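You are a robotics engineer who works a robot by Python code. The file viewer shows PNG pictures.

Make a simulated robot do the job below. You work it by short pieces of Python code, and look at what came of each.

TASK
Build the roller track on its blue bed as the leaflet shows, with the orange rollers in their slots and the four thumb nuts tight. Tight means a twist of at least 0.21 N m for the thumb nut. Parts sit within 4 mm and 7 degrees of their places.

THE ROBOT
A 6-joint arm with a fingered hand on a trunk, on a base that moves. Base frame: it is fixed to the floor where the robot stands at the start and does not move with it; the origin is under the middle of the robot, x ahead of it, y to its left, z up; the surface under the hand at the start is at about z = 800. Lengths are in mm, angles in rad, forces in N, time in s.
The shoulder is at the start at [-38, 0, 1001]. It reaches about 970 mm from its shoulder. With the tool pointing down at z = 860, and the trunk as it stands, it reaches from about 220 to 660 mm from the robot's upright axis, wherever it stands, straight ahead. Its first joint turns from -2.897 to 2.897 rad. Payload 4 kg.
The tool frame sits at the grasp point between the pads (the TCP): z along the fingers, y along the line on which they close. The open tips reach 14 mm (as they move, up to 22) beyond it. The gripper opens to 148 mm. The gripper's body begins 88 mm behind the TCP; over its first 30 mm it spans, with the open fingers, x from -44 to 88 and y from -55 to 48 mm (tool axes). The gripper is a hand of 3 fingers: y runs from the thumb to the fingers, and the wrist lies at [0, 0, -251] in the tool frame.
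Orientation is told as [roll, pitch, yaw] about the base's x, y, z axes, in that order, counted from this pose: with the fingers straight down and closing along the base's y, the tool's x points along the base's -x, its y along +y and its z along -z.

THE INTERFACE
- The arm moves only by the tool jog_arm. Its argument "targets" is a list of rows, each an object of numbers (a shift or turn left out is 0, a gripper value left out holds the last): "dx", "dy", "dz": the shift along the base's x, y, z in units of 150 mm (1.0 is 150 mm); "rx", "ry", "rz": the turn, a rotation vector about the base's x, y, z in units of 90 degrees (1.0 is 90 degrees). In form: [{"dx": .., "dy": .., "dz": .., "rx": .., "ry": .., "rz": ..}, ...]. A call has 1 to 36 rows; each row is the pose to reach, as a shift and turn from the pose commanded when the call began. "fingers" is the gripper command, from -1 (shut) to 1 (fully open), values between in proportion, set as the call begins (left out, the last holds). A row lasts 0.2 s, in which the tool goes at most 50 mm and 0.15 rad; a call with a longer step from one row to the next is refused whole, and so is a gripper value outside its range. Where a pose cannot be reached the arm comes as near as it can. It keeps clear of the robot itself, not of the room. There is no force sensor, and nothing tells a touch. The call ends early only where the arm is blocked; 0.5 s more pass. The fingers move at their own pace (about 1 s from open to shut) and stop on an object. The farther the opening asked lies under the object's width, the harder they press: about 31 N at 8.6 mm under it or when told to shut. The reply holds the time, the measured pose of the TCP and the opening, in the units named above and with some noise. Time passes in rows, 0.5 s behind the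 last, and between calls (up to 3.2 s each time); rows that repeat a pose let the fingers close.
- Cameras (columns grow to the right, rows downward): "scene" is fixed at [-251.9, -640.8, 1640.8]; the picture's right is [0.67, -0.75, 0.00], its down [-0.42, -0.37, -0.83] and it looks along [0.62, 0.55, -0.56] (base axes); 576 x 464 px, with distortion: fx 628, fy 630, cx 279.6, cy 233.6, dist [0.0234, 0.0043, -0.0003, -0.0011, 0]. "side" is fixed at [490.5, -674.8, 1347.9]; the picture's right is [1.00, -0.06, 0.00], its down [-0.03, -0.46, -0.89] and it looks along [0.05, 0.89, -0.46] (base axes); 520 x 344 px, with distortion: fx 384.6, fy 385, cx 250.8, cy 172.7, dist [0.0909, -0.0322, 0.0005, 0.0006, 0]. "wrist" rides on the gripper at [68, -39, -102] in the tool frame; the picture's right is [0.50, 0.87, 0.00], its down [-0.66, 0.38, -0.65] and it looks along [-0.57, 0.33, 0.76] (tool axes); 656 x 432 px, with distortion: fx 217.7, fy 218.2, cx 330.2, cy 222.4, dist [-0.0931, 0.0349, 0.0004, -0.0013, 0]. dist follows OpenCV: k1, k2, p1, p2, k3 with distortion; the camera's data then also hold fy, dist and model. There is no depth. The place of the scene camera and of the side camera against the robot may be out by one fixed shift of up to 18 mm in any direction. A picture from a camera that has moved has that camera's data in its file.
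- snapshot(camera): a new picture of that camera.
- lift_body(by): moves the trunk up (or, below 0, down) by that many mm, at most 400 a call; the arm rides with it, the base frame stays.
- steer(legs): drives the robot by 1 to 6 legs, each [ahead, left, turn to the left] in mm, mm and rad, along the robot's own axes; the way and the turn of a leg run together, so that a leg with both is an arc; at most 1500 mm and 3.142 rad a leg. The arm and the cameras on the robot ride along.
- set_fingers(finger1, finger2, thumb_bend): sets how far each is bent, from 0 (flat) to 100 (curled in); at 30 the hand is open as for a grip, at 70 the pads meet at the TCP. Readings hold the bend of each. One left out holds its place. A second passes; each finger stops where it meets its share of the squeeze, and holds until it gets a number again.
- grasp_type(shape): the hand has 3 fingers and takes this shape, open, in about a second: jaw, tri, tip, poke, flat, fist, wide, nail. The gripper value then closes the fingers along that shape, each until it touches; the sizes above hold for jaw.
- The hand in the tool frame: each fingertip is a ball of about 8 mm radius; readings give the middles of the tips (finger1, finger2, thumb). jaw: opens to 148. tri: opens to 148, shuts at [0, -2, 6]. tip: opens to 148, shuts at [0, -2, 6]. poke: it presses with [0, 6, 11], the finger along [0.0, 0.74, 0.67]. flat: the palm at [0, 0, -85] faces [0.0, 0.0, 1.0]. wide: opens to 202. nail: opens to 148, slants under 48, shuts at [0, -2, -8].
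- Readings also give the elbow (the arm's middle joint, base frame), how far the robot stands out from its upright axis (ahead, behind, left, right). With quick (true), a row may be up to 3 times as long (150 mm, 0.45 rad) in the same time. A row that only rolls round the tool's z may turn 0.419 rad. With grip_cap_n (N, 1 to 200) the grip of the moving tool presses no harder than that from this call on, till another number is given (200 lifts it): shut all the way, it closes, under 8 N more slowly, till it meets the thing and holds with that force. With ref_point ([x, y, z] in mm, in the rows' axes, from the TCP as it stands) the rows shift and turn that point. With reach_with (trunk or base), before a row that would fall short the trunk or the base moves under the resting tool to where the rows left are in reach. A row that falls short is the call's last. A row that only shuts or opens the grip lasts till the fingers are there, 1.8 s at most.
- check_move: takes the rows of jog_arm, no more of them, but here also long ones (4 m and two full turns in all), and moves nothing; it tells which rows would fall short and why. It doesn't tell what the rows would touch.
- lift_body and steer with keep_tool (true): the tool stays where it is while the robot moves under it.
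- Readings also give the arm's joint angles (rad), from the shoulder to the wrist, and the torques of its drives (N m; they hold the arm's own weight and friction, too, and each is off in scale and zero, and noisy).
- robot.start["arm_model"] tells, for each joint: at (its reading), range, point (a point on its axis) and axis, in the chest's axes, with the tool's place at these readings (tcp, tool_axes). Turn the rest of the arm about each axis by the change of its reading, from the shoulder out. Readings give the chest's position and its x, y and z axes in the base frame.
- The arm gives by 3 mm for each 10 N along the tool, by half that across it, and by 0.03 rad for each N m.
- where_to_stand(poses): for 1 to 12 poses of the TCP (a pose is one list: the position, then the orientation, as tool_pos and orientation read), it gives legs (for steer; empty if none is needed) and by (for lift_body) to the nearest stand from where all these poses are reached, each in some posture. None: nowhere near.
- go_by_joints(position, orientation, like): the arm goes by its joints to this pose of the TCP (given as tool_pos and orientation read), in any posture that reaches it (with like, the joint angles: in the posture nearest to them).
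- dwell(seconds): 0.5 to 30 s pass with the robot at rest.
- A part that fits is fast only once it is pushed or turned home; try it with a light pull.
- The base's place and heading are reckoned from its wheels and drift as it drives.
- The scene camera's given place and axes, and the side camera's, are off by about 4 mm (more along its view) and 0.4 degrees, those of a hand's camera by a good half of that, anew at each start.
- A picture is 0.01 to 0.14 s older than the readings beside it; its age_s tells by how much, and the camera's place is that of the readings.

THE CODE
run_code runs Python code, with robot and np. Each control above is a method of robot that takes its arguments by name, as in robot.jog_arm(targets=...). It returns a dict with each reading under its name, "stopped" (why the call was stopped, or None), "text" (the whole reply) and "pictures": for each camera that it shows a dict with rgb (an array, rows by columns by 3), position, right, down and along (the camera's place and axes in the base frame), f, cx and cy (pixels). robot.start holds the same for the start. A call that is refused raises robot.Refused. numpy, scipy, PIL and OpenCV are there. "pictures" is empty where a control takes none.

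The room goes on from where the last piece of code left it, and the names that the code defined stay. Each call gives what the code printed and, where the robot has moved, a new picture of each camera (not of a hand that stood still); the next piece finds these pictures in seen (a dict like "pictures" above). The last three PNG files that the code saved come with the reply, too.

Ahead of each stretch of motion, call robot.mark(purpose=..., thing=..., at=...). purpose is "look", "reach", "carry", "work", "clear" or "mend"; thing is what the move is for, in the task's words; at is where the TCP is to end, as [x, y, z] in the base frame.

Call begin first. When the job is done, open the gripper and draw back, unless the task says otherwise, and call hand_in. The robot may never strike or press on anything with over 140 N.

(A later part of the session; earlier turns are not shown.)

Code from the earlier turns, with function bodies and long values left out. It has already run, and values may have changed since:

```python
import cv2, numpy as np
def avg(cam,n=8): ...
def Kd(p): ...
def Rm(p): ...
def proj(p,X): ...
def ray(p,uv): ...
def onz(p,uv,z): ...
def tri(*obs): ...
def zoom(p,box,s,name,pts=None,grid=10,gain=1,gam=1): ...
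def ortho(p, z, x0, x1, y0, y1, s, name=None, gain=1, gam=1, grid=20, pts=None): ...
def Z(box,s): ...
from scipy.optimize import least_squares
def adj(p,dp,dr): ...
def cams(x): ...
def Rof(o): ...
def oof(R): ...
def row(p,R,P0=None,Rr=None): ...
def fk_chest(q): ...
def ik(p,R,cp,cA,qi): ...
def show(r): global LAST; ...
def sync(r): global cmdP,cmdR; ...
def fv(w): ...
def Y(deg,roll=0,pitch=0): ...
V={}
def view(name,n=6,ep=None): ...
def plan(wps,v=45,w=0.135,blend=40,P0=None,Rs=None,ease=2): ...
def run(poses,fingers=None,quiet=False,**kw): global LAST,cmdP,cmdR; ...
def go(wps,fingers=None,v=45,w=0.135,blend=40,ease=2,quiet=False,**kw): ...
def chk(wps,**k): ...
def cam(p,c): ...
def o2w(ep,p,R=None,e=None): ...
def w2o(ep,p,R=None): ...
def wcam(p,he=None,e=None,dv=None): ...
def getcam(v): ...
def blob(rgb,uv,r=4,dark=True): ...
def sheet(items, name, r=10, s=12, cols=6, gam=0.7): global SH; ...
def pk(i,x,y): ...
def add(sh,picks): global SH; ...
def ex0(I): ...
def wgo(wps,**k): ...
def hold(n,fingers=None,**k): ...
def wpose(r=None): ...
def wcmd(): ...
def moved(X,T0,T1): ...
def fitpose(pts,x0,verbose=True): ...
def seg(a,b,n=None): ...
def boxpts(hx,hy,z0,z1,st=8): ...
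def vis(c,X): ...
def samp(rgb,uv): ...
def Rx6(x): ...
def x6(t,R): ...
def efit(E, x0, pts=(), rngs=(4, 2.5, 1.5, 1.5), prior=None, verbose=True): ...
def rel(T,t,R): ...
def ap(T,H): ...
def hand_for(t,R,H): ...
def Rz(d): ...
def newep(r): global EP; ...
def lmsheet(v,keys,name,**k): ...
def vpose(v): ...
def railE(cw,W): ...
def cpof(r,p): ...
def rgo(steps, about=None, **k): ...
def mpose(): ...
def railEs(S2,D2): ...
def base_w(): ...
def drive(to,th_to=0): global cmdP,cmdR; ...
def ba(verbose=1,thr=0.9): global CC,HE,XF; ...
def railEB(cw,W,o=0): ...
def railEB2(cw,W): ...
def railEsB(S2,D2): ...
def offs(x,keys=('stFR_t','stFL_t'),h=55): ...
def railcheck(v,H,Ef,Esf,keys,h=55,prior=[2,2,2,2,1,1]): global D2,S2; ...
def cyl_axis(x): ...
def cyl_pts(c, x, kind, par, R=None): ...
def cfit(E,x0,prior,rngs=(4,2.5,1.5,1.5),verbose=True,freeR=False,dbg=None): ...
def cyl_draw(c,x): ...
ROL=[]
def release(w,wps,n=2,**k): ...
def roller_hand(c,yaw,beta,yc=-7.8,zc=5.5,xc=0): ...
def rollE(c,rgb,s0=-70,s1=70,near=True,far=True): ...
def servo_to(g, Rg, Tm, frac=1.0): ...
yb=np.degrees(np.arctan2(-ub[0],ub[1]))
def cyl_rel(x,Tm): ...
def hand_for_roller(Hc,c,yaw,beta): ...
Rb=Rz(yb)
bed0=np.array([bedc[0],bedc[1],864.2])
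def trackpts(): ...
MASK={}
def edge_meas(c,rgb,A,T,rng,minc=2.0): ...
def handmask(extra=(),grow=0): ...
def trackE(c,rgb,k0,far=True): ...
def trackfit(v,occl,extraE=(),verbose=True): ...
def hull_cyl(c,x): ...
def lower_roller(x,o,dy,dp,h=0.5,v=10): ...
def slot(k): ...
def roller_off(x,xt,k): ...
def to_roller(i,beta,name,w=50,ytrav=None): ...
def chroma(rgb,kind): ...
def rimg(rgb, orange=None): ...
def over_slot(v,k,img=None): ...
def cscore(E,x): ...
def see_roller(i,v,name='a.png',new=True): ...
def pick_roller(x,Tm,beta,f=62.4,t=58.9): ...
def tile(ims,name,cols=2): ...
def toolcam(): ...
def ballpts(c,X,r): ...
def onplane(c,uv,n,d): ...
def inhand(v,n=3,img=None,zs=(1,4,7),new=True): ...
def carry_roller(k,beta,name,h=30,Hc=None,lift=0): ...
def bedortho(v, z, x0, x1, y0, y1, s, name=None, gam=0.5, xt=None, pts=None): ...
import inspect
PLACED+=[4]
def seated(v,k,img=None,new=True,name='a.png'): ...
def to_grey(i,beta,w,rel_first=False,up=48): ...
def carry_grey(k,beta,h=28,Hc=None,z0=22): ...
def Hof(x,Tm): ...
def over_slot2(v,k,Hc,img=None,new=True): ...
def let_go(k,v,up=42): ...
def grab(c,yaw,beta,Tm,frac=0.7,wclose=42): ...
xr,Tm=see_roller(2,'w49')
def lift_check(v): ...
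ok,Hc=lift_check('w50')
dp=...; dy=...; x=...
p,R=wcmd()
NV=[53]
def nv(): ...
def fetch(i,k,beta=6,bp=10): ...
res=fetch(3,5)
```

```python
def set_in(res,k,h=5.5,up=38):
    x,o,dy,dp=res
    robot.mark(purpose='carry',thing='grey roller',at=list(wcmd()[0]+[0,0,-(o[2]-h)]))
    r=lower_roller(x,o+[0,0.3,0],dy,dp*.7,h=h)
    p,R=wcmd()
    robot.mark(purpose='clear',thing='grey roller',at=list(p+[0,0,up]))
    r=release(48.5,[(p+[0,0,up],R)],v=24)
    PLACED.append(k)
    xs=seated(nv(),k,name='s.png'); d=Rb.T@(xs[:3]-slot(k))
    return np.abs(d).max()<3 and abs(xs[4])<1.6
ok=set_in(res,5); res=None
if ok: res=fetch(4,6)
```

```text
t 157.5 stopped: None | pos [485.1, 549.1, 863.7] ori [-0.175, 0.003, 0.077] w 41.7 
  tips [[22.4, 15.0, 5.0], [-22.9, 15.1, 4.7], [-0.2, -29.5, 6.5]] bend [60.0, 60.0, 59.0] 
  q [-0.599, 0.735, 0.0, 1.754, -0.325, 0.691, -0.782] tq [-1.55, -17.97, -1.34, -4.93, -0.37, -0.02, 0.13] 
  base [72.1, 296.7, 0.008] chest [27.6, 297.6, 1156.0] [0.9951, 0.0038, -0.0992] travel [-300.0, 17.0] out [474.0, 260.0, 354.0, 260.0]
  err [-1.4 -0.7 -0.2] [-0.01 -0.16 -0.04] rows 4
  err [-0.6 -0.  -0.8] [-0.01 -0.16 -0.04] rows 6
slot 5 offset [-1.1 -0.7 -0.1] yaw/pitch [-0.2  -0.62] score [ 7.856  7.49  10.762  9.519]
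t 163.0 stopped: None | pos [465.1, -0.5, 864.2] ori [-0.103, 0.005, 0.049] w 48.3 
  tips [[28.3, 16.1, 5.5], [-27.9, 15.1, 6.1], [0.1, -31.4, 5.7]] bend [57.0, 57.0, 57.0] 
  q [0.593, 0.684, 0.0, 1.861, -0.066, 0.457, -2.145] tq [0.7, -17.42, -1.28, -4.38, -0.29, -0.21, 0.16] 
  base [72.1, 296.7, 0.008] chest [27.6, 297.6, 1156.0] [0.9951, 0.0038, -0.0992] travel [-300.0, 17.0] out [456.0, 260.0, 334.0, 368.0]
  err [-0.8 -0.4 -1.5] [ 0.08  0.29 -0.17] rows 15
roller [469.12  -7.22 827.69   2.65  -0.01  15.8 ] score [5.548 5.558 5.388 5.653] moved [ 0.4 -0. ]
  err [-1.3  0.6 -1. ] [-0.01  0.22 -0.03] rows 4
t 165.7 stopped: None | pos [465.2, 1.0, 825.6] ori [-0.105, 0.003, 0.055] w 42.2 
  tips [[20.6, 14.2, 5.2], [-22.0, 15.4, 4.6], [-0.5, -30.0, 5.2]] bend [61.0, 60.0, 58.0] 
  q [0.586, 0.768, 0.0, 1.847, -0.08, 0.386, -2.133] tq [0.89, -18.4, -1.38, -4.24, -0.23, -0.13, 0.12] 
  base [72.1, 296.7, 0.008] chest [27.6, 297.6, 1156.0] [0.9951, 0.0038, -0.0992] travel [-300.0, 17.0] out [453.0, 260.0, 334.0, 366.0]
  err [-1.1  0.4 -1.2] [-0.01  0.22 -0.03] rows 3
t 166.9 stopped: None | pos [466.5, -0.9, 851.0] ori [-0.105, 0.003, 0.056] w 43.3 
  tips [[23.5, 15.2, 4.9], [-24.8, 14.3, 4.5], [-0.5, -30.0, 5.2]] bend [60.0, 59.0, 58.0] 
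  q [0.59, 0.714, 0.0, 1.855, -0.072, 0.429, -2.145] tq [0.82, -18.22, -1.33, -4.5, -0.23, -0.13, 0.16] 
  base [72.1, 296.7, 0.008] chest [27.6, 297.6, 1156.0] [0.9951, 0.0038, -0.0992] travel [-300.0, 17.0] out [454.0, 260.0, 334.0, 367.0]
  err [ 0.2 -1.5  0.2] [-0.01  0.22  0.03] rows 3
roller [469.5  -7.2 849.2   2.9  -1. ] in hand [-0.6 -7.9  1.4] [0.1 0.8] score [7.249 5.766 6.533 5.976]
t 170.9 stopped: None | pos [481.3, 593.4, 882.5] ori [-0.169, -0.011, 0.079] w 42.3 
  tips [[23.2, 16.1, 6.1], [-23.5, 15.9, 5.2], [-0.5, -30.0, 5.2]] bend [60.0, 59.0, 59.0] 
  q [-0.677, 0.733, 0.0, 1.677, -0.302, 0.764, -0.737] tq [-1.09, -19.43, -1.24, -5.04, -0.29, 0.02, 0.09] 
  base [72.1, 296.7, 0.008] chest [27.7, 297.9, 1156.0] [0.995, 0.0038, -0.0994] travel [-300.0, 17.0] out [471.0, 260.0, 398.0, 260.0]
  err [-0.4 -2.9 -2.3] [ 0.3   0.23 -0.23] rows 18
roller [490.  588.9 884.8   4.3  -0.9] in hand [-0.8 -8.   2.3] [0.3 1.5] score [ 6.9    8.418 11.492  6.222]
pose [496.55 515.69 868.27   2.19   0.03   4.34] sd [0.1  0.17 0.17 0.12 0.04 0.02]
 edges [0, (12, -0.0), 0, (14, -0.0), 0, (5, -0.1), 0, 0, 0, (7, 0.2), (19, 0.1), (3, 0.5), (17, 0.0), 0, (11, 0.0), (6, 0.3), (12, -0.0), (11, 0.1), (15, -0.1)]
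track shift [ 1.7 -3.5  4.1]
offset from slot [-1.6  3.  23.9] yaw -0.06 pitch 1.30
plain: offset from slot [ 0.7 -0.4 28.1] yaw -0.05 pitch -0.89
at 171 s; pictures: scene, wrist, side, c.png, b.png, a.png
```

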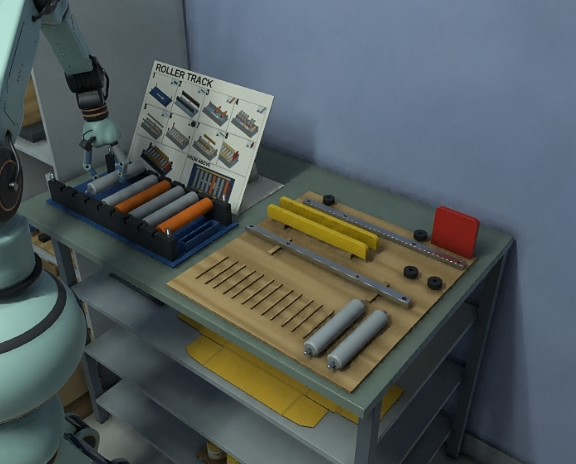

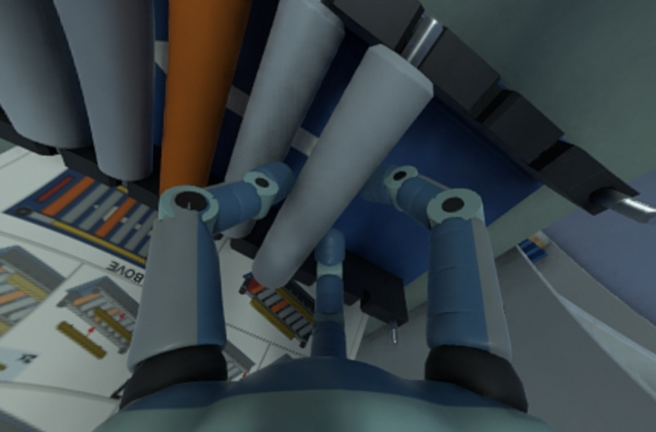

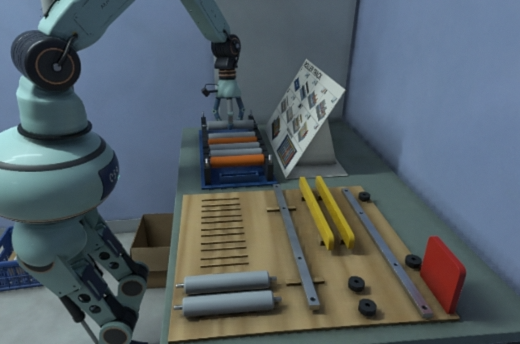

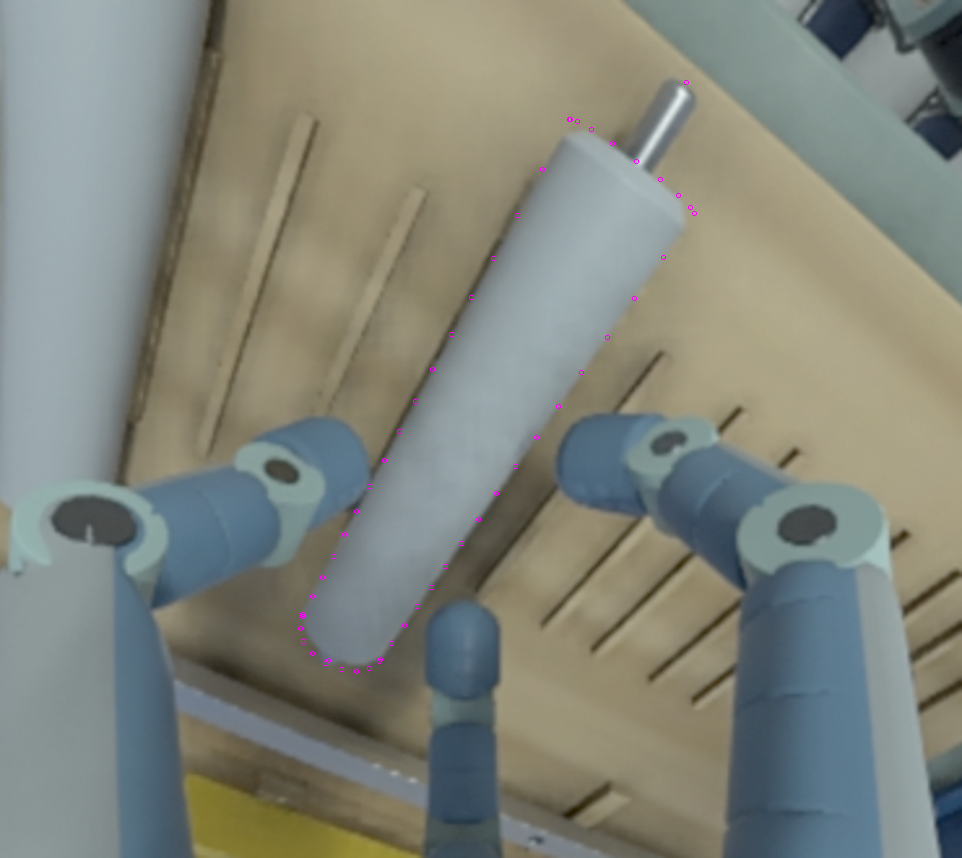

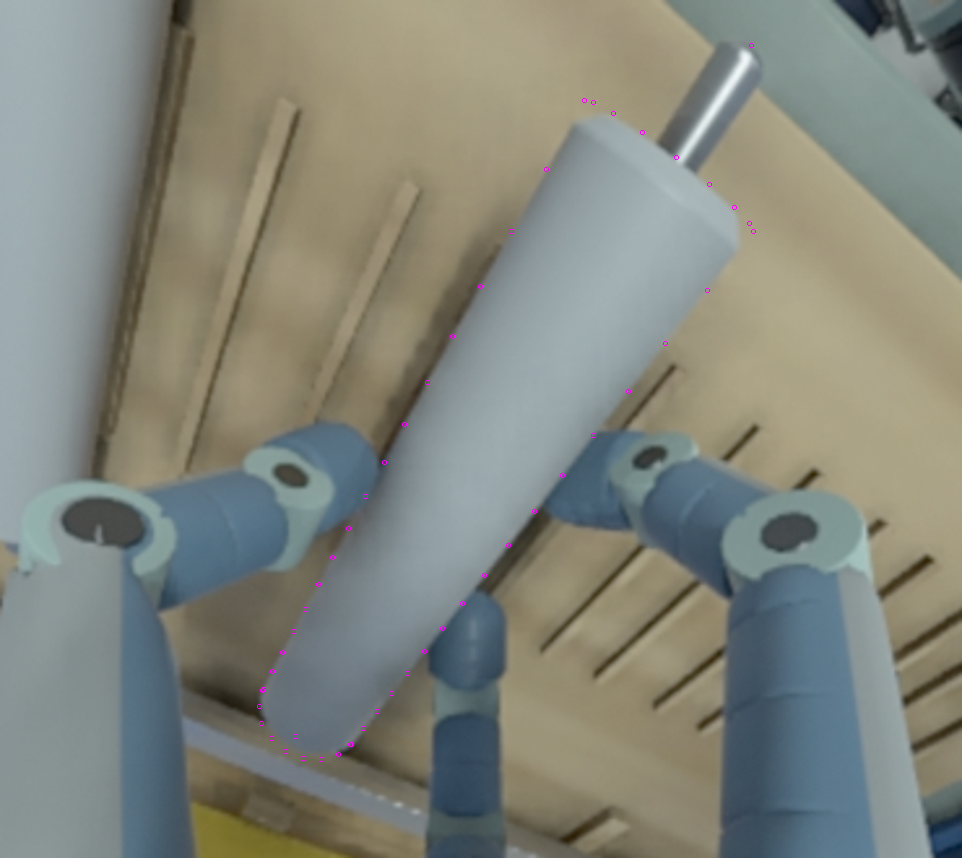

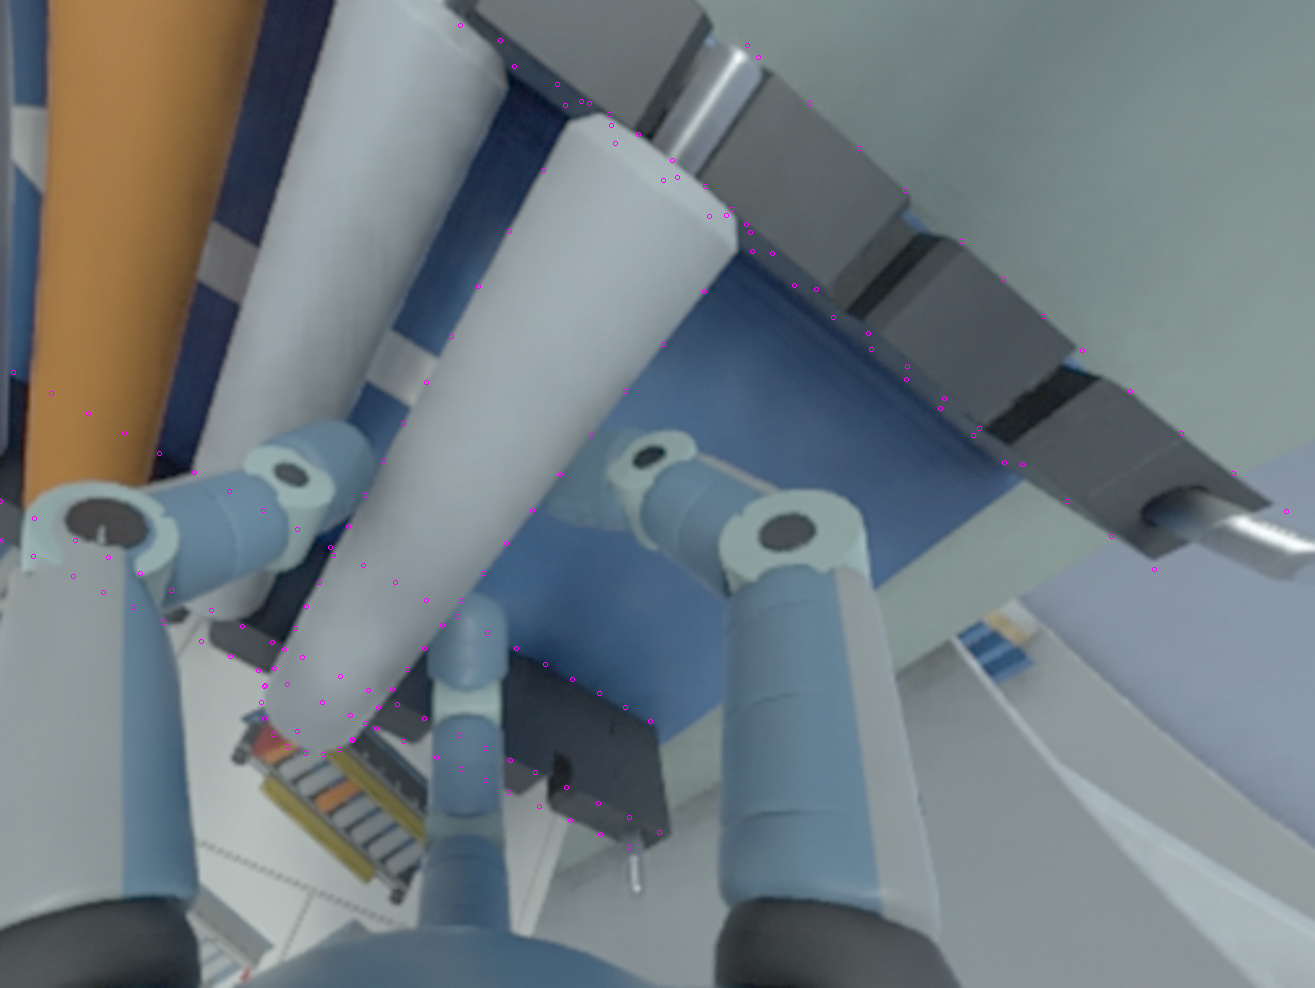

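```python
def trackfit(v,occl,extraE=(),verbose=True):
    c=getcam(v); rgb=V[v]['rgb'].copy(); MASK[id(rgb)]=handmask(occl)
    E=trackE(c,rgb,0)+[(c,rgb)+tuple(e) for e in extraE]
    x=efit(E,np.r_[bed0+[-.6,-.3,0],0,0,yb],prior=[1,1,.1,.01,.01,.1],rngs=(2.5,2,1.5,1.5),verbose=verbose); del MASK[id(rgb)]
    return x
vv='w%d'%(NV[0]-1)
res=over_slot2(vv,6,Hof(res[0],vpose(vv)),new=False)
```

```text
roller [490.  588.9 884.8   4.3  -0.9] in hand [-0.8 -8.   2.3] [0.3 1.5] score [ 6.895  8.418 11.492  6.233]
pose [496.49 515.8  868.18   2.13   0.     4.35] sd [0.1  0.18 0.18 0.12 0.01 0.02]
 edges [0, (12, 0.1), 0, (14, 0.0), 0, (5, -0.1), 0, 0, 0, (7, 0.2), (19, 0.0), (4, 0.5), (17, 0.0), 0, (11, 0.0), (5, 0.2), (12, -0.0), (9, 0.2), (15, -0.1)]
track shift [ 1.7 -3.4  4. ]
offset from slot [-1.6  2.9 24. ] yaw -0.06 pitch 1.23
plain: offset from slot [ 0.7 -0.4 28.1] yaw -0.05 pitch -0.89
at 171 s; pictures: a.png
```

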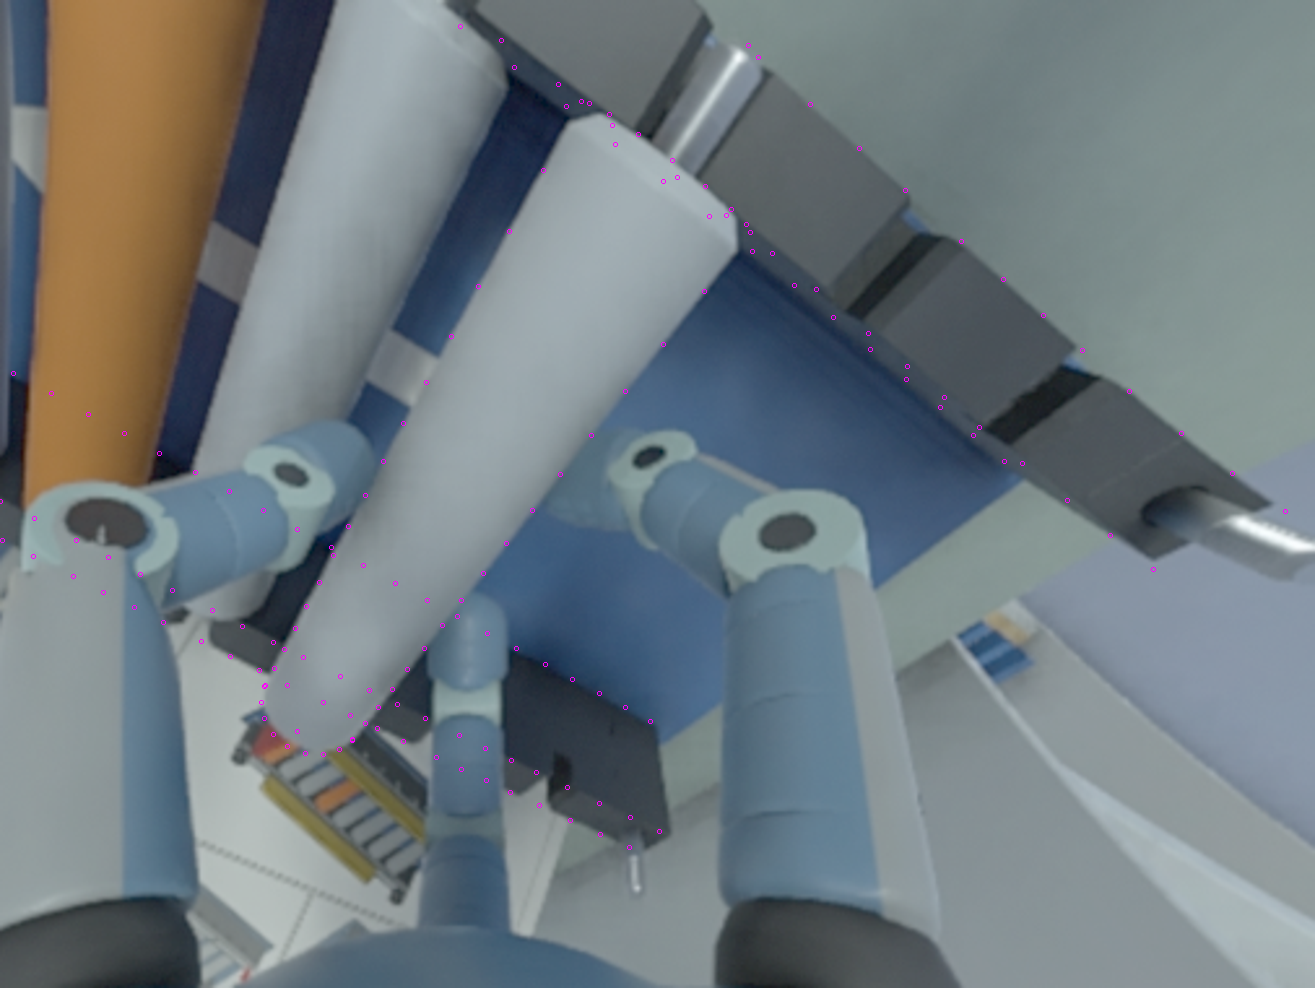

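```python
def efit2(E,x0,prior,pts=(),rngs=(3,2,1.5,1.5),verbose=True):
    # as efit, but the prior is not robustified
    x=np.array(x0,float); xp=x.copy(); pr=np.array(prior,float)
    for rng in rngs:
        R=Rx6(x); ms=[]
        for e in E:
            c,rgb,a,b=e[:4]; wt=e[4] if len(e)>4 else 1
            a=np.array(a,float);b=np.array(b,float)
            L=np.linalg.norm(proj(c,R@a+x[:3])-proj(c,R@b+x[:3])); A=seg(a,b,int(np.clip(L/3,2,30))); T=(b-a)/np.linalg.norm(b-a)
            uv,n,ok=edge_meas(c,rgb,A@R.T+x[:3],np.tile(R@T,(len(A),1)),rng)
            ms.append((c,A[ok],uv[ok],n[ok],wt))
        def parts(x):
            R=Rx6(x); return [((proj(c,A@R.T+x[:3])-uv)*n).sum(1) if len(A) else np.zeros(0) for c,A,uv,n,wt in ms]
        def f(x):
            R=Rx6(x); r=np.concatenate([p*m[4] for p,m in zip(parts(x),ms)]+[np.zeros(1)])
            r=np.sign(r)*.5*np.sqrt(np.log1p((r/.5)**2))
            return np.concatenate([r]+[(proj(c,R@np.array(m,float)+x[:3])-uv)*2 for c,m,uv in pts]+[(x-xp)*.35/pr])
        s=least_squares(f,x); x=s.x
    if verbose:
        print('pose',np.round(x,2),'sd',np.round(.35*np.sqrt(np.diag(np.linalg.inv(s.jac.T@s.jac))),2))
        print(' edges',[(len(p),round(float(np.median(p)),1)) if len(p) else 0 for p in parts(x)])
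        if len(pts): print(' pts',[np.round(proj(c,Rx6(x)@np.array(m,float)+x[:3])-uv,1).tolist() for c,m,uv in pts])
    return x
def trackfit(v,occl,extraE=(),verbose=True):
    c=getcam(v); rgb=V[v]['rgb'].copy(); MASK[id(rgb)]=handmask(occl)
    E=trackE(c,rgb,0)+[(c,rgb)+tuple(e) for e in extraE]
    x=efit2(E,np.r_[bed0+[-.6,-.3,0],0,0,yb],[1,1,.15,.02,.02,.1],rngs=(2.5,2,1.5,1.5),verbose=verbose); del MASK[id(rgb)]
    return x
res=over_slot2(vv,6,Hof(res[0],vpose(vv)),new=False)
bedortho(vv,0,-120,-60,0,230,6,'b.png',pts=[(xx,47*(k-4.5)+s) for xx in(-99.2,-81.2) for k in range(5,9) for s in(-7,7)]+[(-90.2,205.85)])
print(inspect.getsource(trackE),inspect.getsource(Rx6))
```

```text
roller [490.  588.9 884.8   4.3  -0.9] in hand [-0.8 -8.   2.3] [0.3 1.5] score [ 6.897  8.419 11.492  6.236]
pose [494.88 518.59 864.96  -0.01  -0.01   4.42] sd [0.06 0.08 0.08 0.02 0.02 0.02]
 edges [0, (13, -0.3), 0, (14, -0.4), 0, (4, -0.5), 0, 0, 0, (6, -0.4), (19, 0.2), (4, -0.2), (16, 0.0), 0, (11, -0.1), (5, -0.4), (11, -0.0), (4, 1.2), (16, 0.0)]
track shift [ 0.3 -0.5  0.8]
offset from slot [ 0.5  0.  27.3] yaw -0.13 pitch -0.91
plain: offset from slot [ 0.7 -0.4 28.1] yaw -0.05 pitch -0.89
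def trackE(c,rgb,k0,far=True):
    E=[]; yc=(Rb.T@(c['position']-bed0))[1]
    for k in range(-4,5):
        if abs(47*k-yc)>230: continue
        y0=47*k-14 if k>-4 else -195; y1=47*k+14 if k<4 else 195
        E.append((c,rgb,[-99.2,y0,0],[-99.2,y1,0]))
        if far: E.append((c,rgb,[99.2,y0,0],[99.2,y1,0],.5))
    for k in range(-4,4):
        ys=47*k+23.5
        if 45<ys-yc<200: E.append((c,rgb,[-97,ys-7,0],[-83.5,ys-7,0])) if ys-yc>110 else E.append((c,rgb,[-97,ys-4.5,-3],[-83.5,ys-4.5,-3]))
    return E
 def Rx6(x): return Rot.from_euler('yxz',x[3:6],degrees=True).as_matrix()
at 171 s; pictures: a.png, b.png
```

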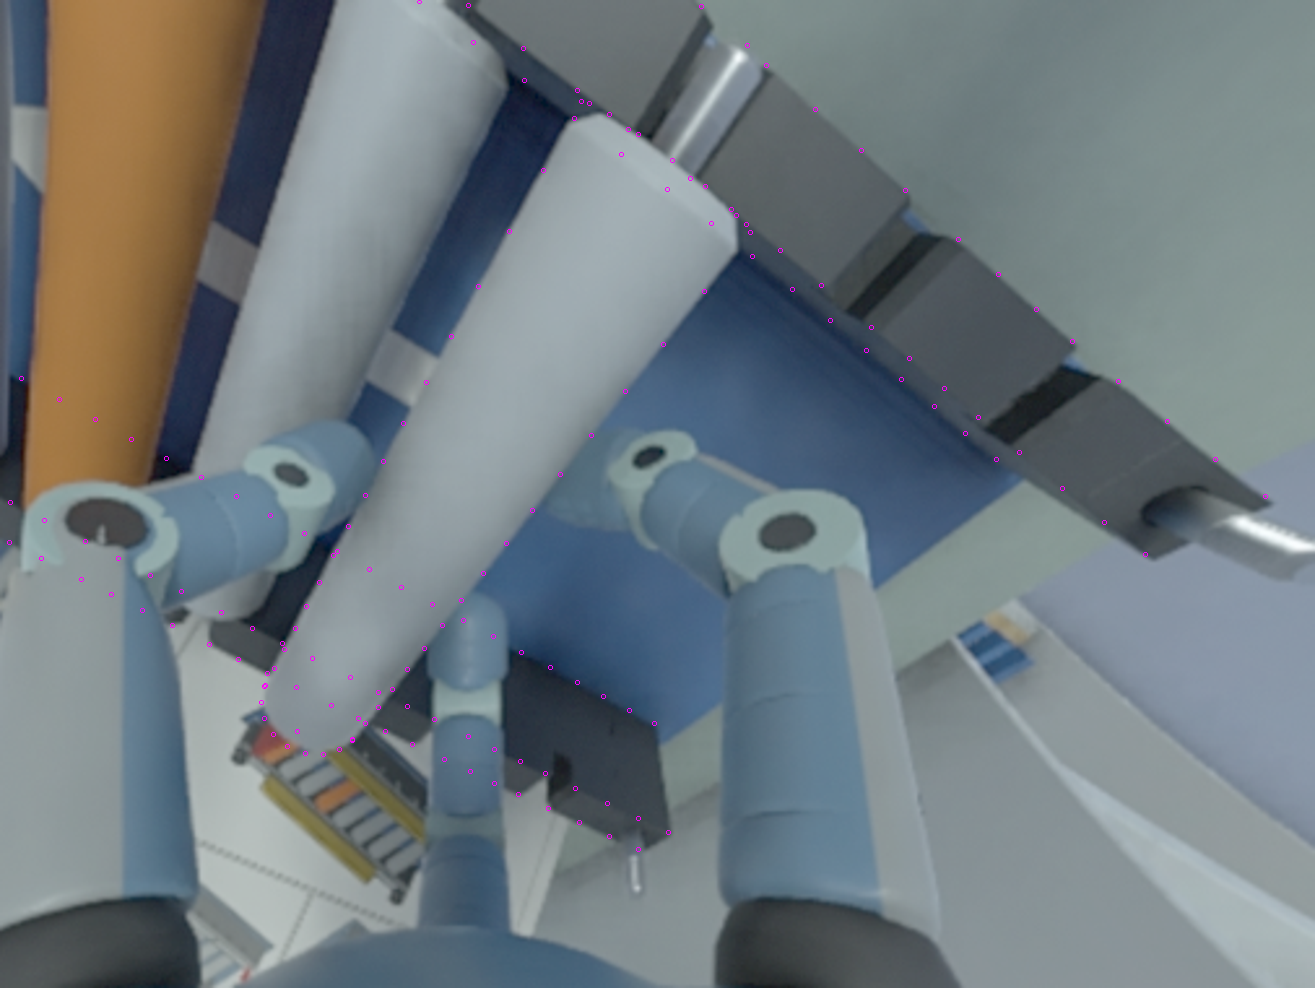

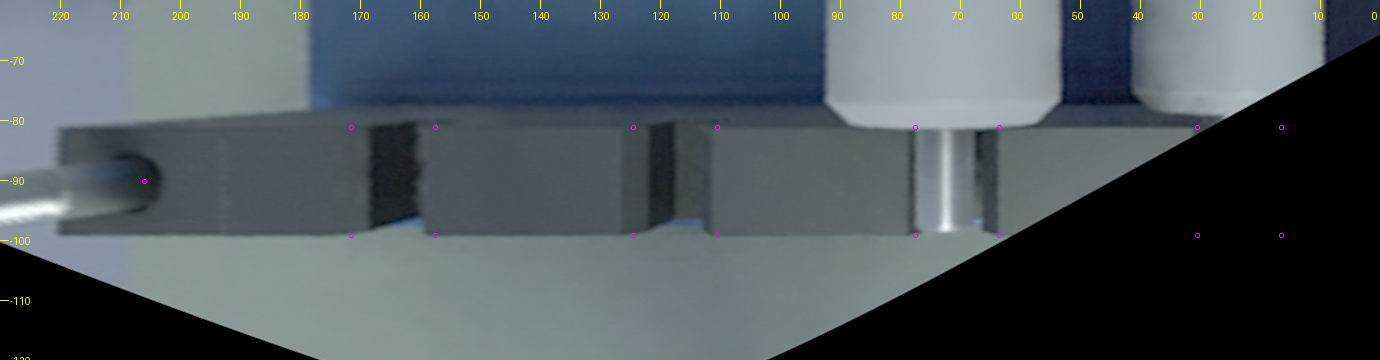

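```python
ok=set_in(res,6); res=None
if ok: res=fetch(6,7)
```

```text
t 172.1 stopped: None | pos [481.3, 594.7, 863.2] ori [-0.168, -0.023, 0.087] w 42.3 
  tips [[23.2, 16.1, 6.1], [-24.1, 14.4, 6.3], [-0.5, -30.0, 5.2]] bend [59.0, 59.0, 59.0] 
  q [-0.679, 0.771, 0.0, 1.684, -0.332, 0.714, -0.71] tq [-1.79, -19.21, -1.24, -4.97, -0.41, -0.03, 0.16] 
  base [72.1, 296.7, 0.008] chest [27.6, 297.7, 1156.0] [0.9951, 0.0038, -0.0993] travel [-300.0, 17.0] out [470.0, 260.0, 397.0, 260.0]
  err [ 0.1 -1.3  0.2] [0.36 0.18 0.1 ] rows 4
  err [-0.5 -0.7 -1.8] [0.37 0.12 0.1 ] rows 6
slot 6 offset [-0.2 -0.6  1.7] yaw/pitch [-0.12 -0.69] score [7.272 7.331 9.93  9.011]
t 178.3 stopped: None | pos [470.3, -105.2, 865.2] ori [-0.102, 0.001, 0.049] w 47.6 
  tips [[27.5, 16.3, 6.3], [-28.2, 16.5, 6.0], [-0.3, -32.3, 5.8]] bend [57.0, 57.0, 57.0] 
  q [0.742, 0.812, 0.0, 1.581, -0.016, 0.604, -2.34] tq [0.78, -19.47, -1.24, -5.09, -0.33, -0.23, 0.17] 
  base [72.1, 296.7, 0.008] chest [27.5, 297.7, 1156.0] [0.9951, 0.0038, -0.0992] travel [-300.0, 17.0] out [461.0, 260.0, 334.0, 472.0]
  err [-1.5 -1.  -0.5] [ 0.15  0.07 -0.17] rows 19
roller [ 474.16 -110.81  828.37    2.68   -0.     15.8 ] score [5.677 5.844 5.4   3.679] moved [0.2 0.5]
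  err [-1.   0.2 -0.5] [ 0.09  0.16 -0.36] rows 4
t 180.8 stopped: None | pos [471.3, -103.9, 825.8] ori [-0.103, 0.001, 0.049] w 39.5 
  tips [[19.6, 15.3, 3.7], [-18.6, 15.2, 4.9], [-0.2, -29.1, 6.1]] bend [62.0, 62.0, 59.0] 
  q [0.735, 0.888, 0.0, 1.566, -0.021, 0.545, -2.328] tq [1.38, -20.73, -1.23, -5.12, -0.25, -0.23, 0.15] 
  base [72.1, 296.7, 0.008] chest [27.6, 297.6, 1156.0] [0.9951, 0.0038, -0.0992] travel [-300.0, 17.0] out [458.0, 260.0, 334.0, 470.0]
  err [-0.9 -0.1 -1. ] [ 0.09  0.16 -0.36] rows 3
t 181.8 stopped: None | pos [471.5, -104.6, 850.7] ori [-0.107, 0.003, 0.058] w 41.3 
  tips [[23.7, 16.3, 6.2], [-23.9, 15.6, 6.4], [-0.1, -29.7, 6.0]] bend [59.0, 59.0, 59.0] 
  q [0.738, 0.836, 0.0, 1.581, -0.017, 0.576, -2.342] tq [1.45, -19.78, -1.32, -5.61, -0.25, -0.14, 0.12] 
  base [72.1, 296.7, 0.008] chest [27.6, 297.6, 1156.0] [0.9951, 0.0038, -0.0993] travel [-300.0, 17.0] out [459.0, 260.0, 334.0, 470.0]
  err [-0.7 -0.8 -0.1] [-0.14  0.27  0.16] rows 3
roller [ 475.1 -110.1  849.5    2.8   -0.5] in hand [ 0.3 -7.9  2.1] [-0.1  0.4] score [6.984 5.693 6.309 5.477]
t 186.5 stopped: None | pos [479.2, 643.8, 885.0] ori [-0.17, -0.001, 0.081] w 41.7 
  tips [[24.8, 15.6, 6.2], [-24.6, 16.0, 5.8], [-0.1, -29.7, 6.0]] bend [58.0, 58.0, 59.0] 
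  q [-0.745, 0.796, 0.0, 1.541, -0.269, 0.855, -0.71] tq [-1.65, -20.3, -1.27, -5.33, -0.22, 0.04, 0.08] 
  base [72.1, 296.7, 0.008] chest [27.7, 297.8, 1156.0] [0.9951, 0.0038, -0.0993] travel [-300.0, 17.0] out [469.0, 260.0, 447.0, 260.0]
  err [ 0.5  0.5 -0.5] [ 0.23  0.33 -0.2 ] rows 21
roller [486.  637.2 883.9   3.8  -1.3] in hand [ 0.  -7.7  3.2] [-0.2  1.4] score [ 6.772  7.729 10.167  8.42 ]
pose [494.12 517.63 864.06   0.    -0.01   4.38] sd [0.1  0.12 0.1  0.02 0.02 0.04]
 edges [0, (12, 0.1), 0, (14, -0.1), 0, (5, -0.5), 0, 0, 0, (6, 0.4), (17, 0.1), (4, 0.5), (12, -0.0), 0, (11, -0.1), (4, 0.6)]
track shift [-0.5 -1.4 -0.1]
offset from slot [ 1.   2.3 27.3] yaw -0.54 pitch -1.32
plain: offset from slot [ 0.4  1.  27.2] yaw -0.50 pitch -1.32
at 186 s; pictures: scene, wrist, side, c.png, b.png, a.png
```

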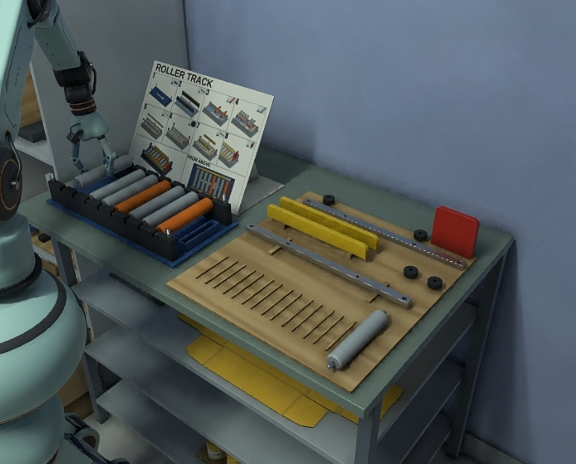

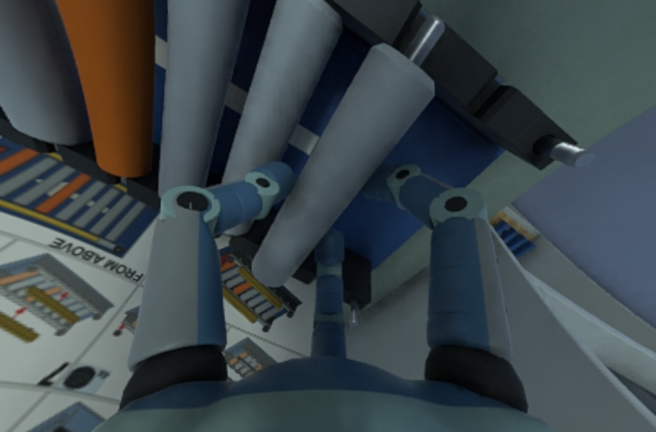

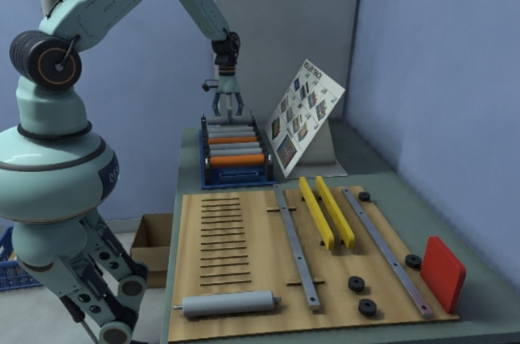

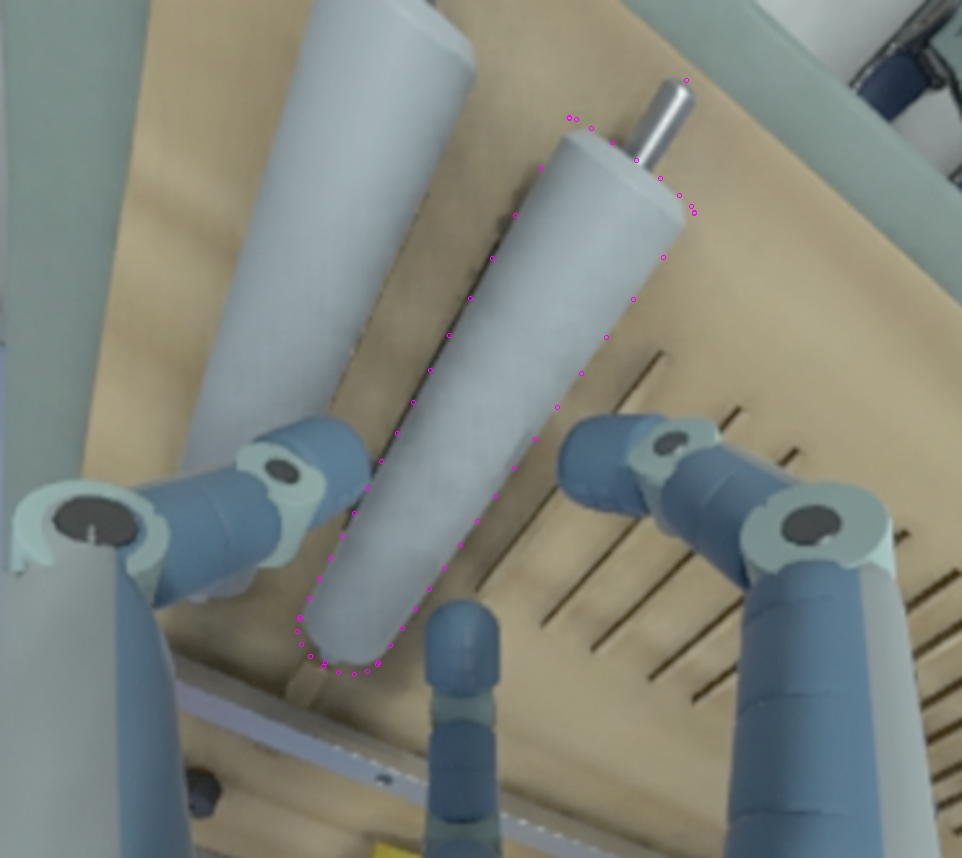

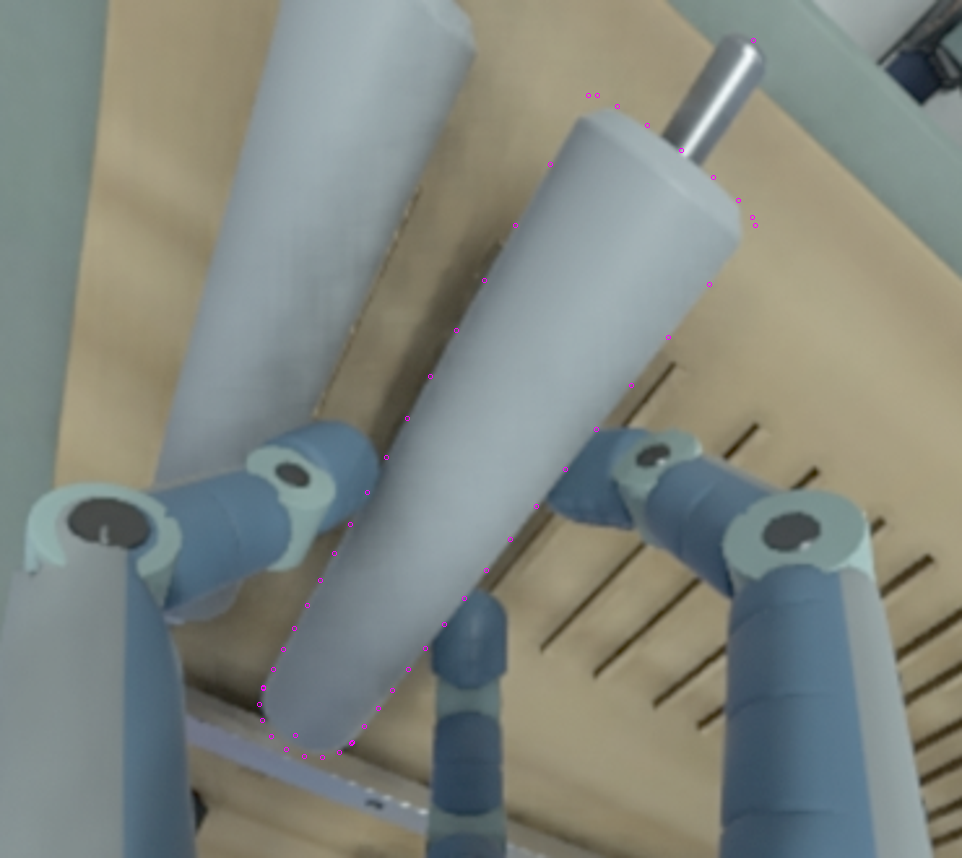

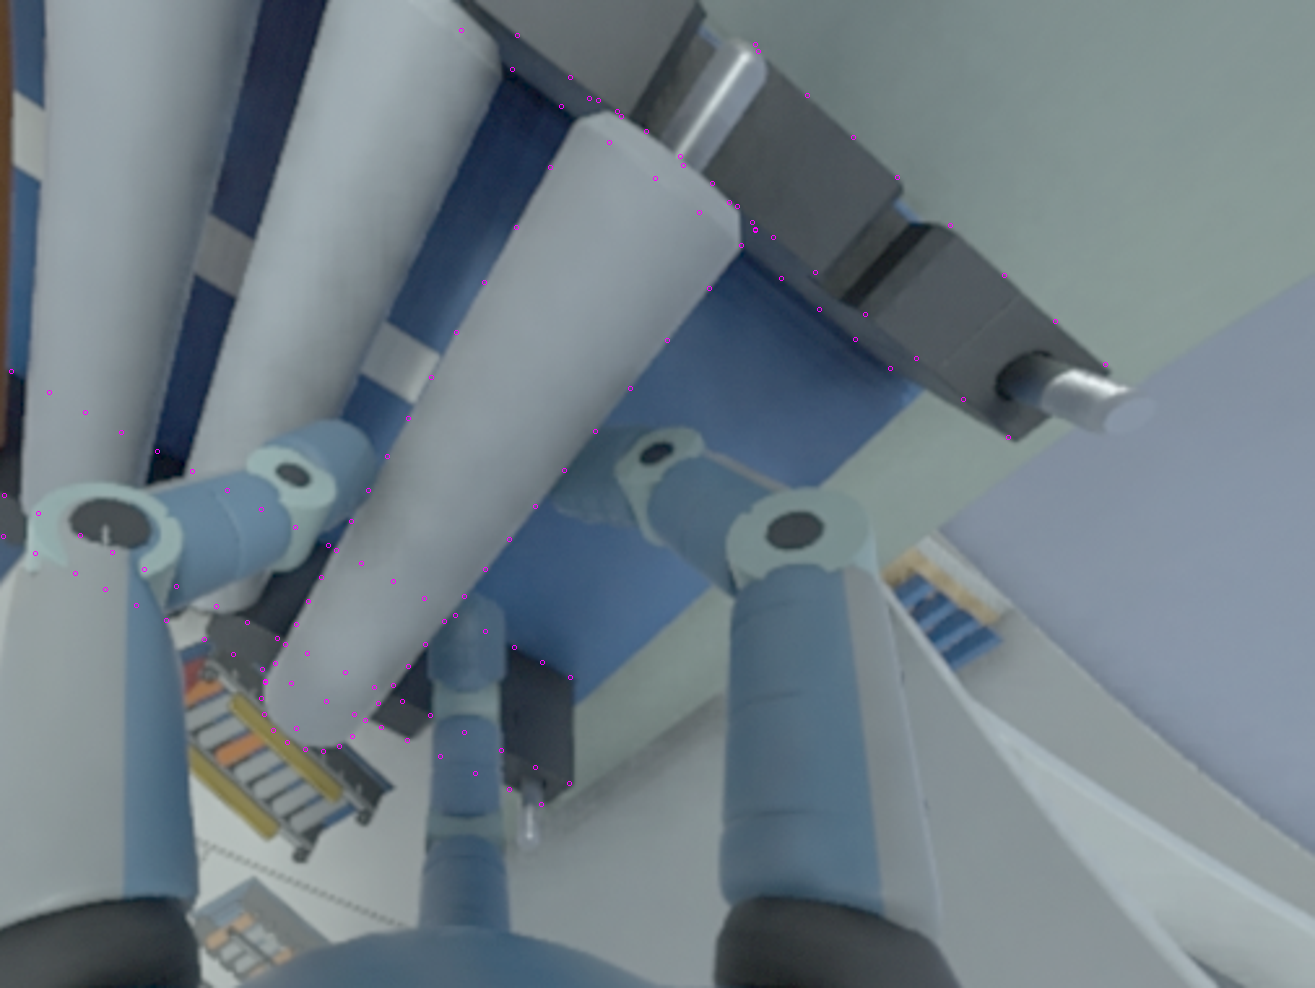

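```python
res=(res[0],np.array([0.8,1.6,27.2]),res[2],res[3])
ok=set_in(res,7); res=None
if ok: res=fetch(7,8)
```

```text
t 187.7 stopped: None | pos [477.0, 641.4, 864.7] ori [-0.17, -0.022, 0.091] w 41.7 
  tips [[24.8, 15.6, 6.2], [-24.6, 16.0, 5.8], [0.5, -29.1, 6.5]] bend [58.0, 58.0, 59.0] 
  q [-0.747, 0.824, 0.0, 1.569, -0.305, 0.791, -0.681] tq [-0.85, -19.9, -1.39, -4.69, -0.54, 0.29, 0.11] 
  base [72.1, 296.7, 0.008] chest [27.7, 297.9, 1156.0] [0.995, 0.0038, -0.0993] travel [-300.0, 17.0] out [466.0, 260.0, 444.0, 260.0]
  err [-1.   0.   0.9] [ 0.26  0.05 -0.16] rows 4
  err [-1.2 -1.5  0.1] [ 0.15  0.04 -0.16] rows 6
slot 7 offset [-0.9 -1.6  1.2] yaw/pitch [-0.05 -0.73] score [7.507 7.156 8.154 9.144]
t 194.2 stopped: None | pos [474.4, -159.0, 862.8] ori [-0.106, 0.005, 0.049] w 47.5 
  tips [[27.6, 17.2, 6.1], [-28.4, 16.1, 6.6], [0.7, -31.8, 5.6]] bend [57.0, 57.0, 57.0] 
  q [0.801, 0.901, 0.0, 1.396, -0.002, 0.702, -2.41] tq [1.25, -21.0, -1.27, -5.58, -0.33, -0.22, 0.16] 
  base [72.1, 296.7, 0.008] chest [27.6, 297.5, 1156.0] [0.9951, 0.0039, -0.0993] travel [-300.0, 17.0] out [465.0, 260.0, 334.0, 525.0]
  err [-1.  -2.7 -2.9] [-0.09  0.28 -0.17] rows 21
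roller [ 475.23 -162.16  826.47    2.84   -0.     15.8 ] score [5.317 5.924 5.164 5.668] moved [-2.   1.2]
  err [ 0.1 -2.  -1. ] [0.13 0.04 0.04] rows 4
t 196.8 stopped: None | pos [474.2, -156.6, 825.4] ori [-0.102, -0.003, 0.058] w 41.4 
  tips [[21.5, 15.9, 4.7], [-20.0, 15.1, 4.9], [-0.2, -29.2, 6.6]] bend [61.0, 61.0, 59.0] 
  q [0.799, 0.965, 0.0, 1.393, 0.012, 0.635, -2.428] tq [1.5, -21.41, -1.2, -5.44, -0.27, -0.23, 0.13] 
  base [72.1, 296.7, 0.008] chest [27.6, 297.6, 1156.0] [0.9951, 0.0038, -0.0992] travel [-300.0, 17.0] out [460.0, 260.0, 334.0, 522.0]
  err [-0.1 -1.9 -1.4] [0.13 0.04 0.04] rows 3
t 197.7 stopped: None | pos [473.7, -154.3, 850.9] ori [-0.102, -0.003, 0.058] w 41.5 
  tips [[23.9, 16.4, 6.5], [-24.6, 15.4, 6.1], [0.2, -29.6, 6.5]] bend [59.0, 59.0, 59.0] 
  q [0.803, 0.916, 0.0, 1.41, 0.012, 0.667, -2.431] tq [1.7, -20.67, -1.13, -6.02, -0.27, -0.16, 0.12] 
  base [72.1, 296.7, 0.008] chest [27.6, 297.6, 1156.0] [0.9951, 0.0038, -0.0992] travel [-300.0, 17.0] out [461.0, 260.0, 334.0, 521.0]
  err [-0.6  0.4  0.1] [0.13 0.04 0.04] rows 3
roller [ 474.5 -162.6  850.     2.6   -0.3] in hand [ 0.2 -7.9  1.5] [-0.3  0.6] score [7.161 5.6   5.922 5.194]
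t 202.8 stopped: None | pos [473.9, 690.3, 884.6] ori [-0.17, -0.008, 0.091] w 41.9 
  tips [[25.4, 15.8, 6.5], [-24.0, 15.8, 6.4], [0.2, -29.6, 6.5]] bend [59.0, 59.0, 59.0] 
  q [-0.81, 0.864, 0.0, 1.41, -0.258, 0.925, -0.677] tq [-1.82, -20.76, -1.19, -5.55, -0.25, 0.01, 0.09] 
  base [72.1, 296.7, 0.008] chest [27.6, 297.6, 1156.0] [0.9951, 0.0038, -0.0992] travel [-300.0, 17.0] out [463.0, 260.0, 493.0, 260.0]
  err [-0.8  0.3 -0.3] [0.25 0.15 0.14] rows 23
roller [481.6 683.8 884.3   4.5  -0.8] in hand [-0.3 -7.9  2.2] [-0.1  1.4] score [6.244 7.135 9.593 7.369]
pose [493.67 518.7  864.16   0.    -0.     4.36] sd [0.19 1.   0.11 0.02 0.02 0.06]
 edges [0, (12, 0.0), 0, (14, -0.2), 0, (5, 0.4), 0, 0, 0, (7, 0.3), (14, 0.0), (2, 0.0), 0]
track shift [-0.9 -0.3 -0. ]
offset from slot [ 0.5  1.  27.6] yaw 0.17 pitch -0.84
plain: offset from slot [-0.5  0.8 27.6] yaw 0.19 pitch -0.84
at 203 s; pictures: scene, wrist, side, c.png, b.png, a.png
```

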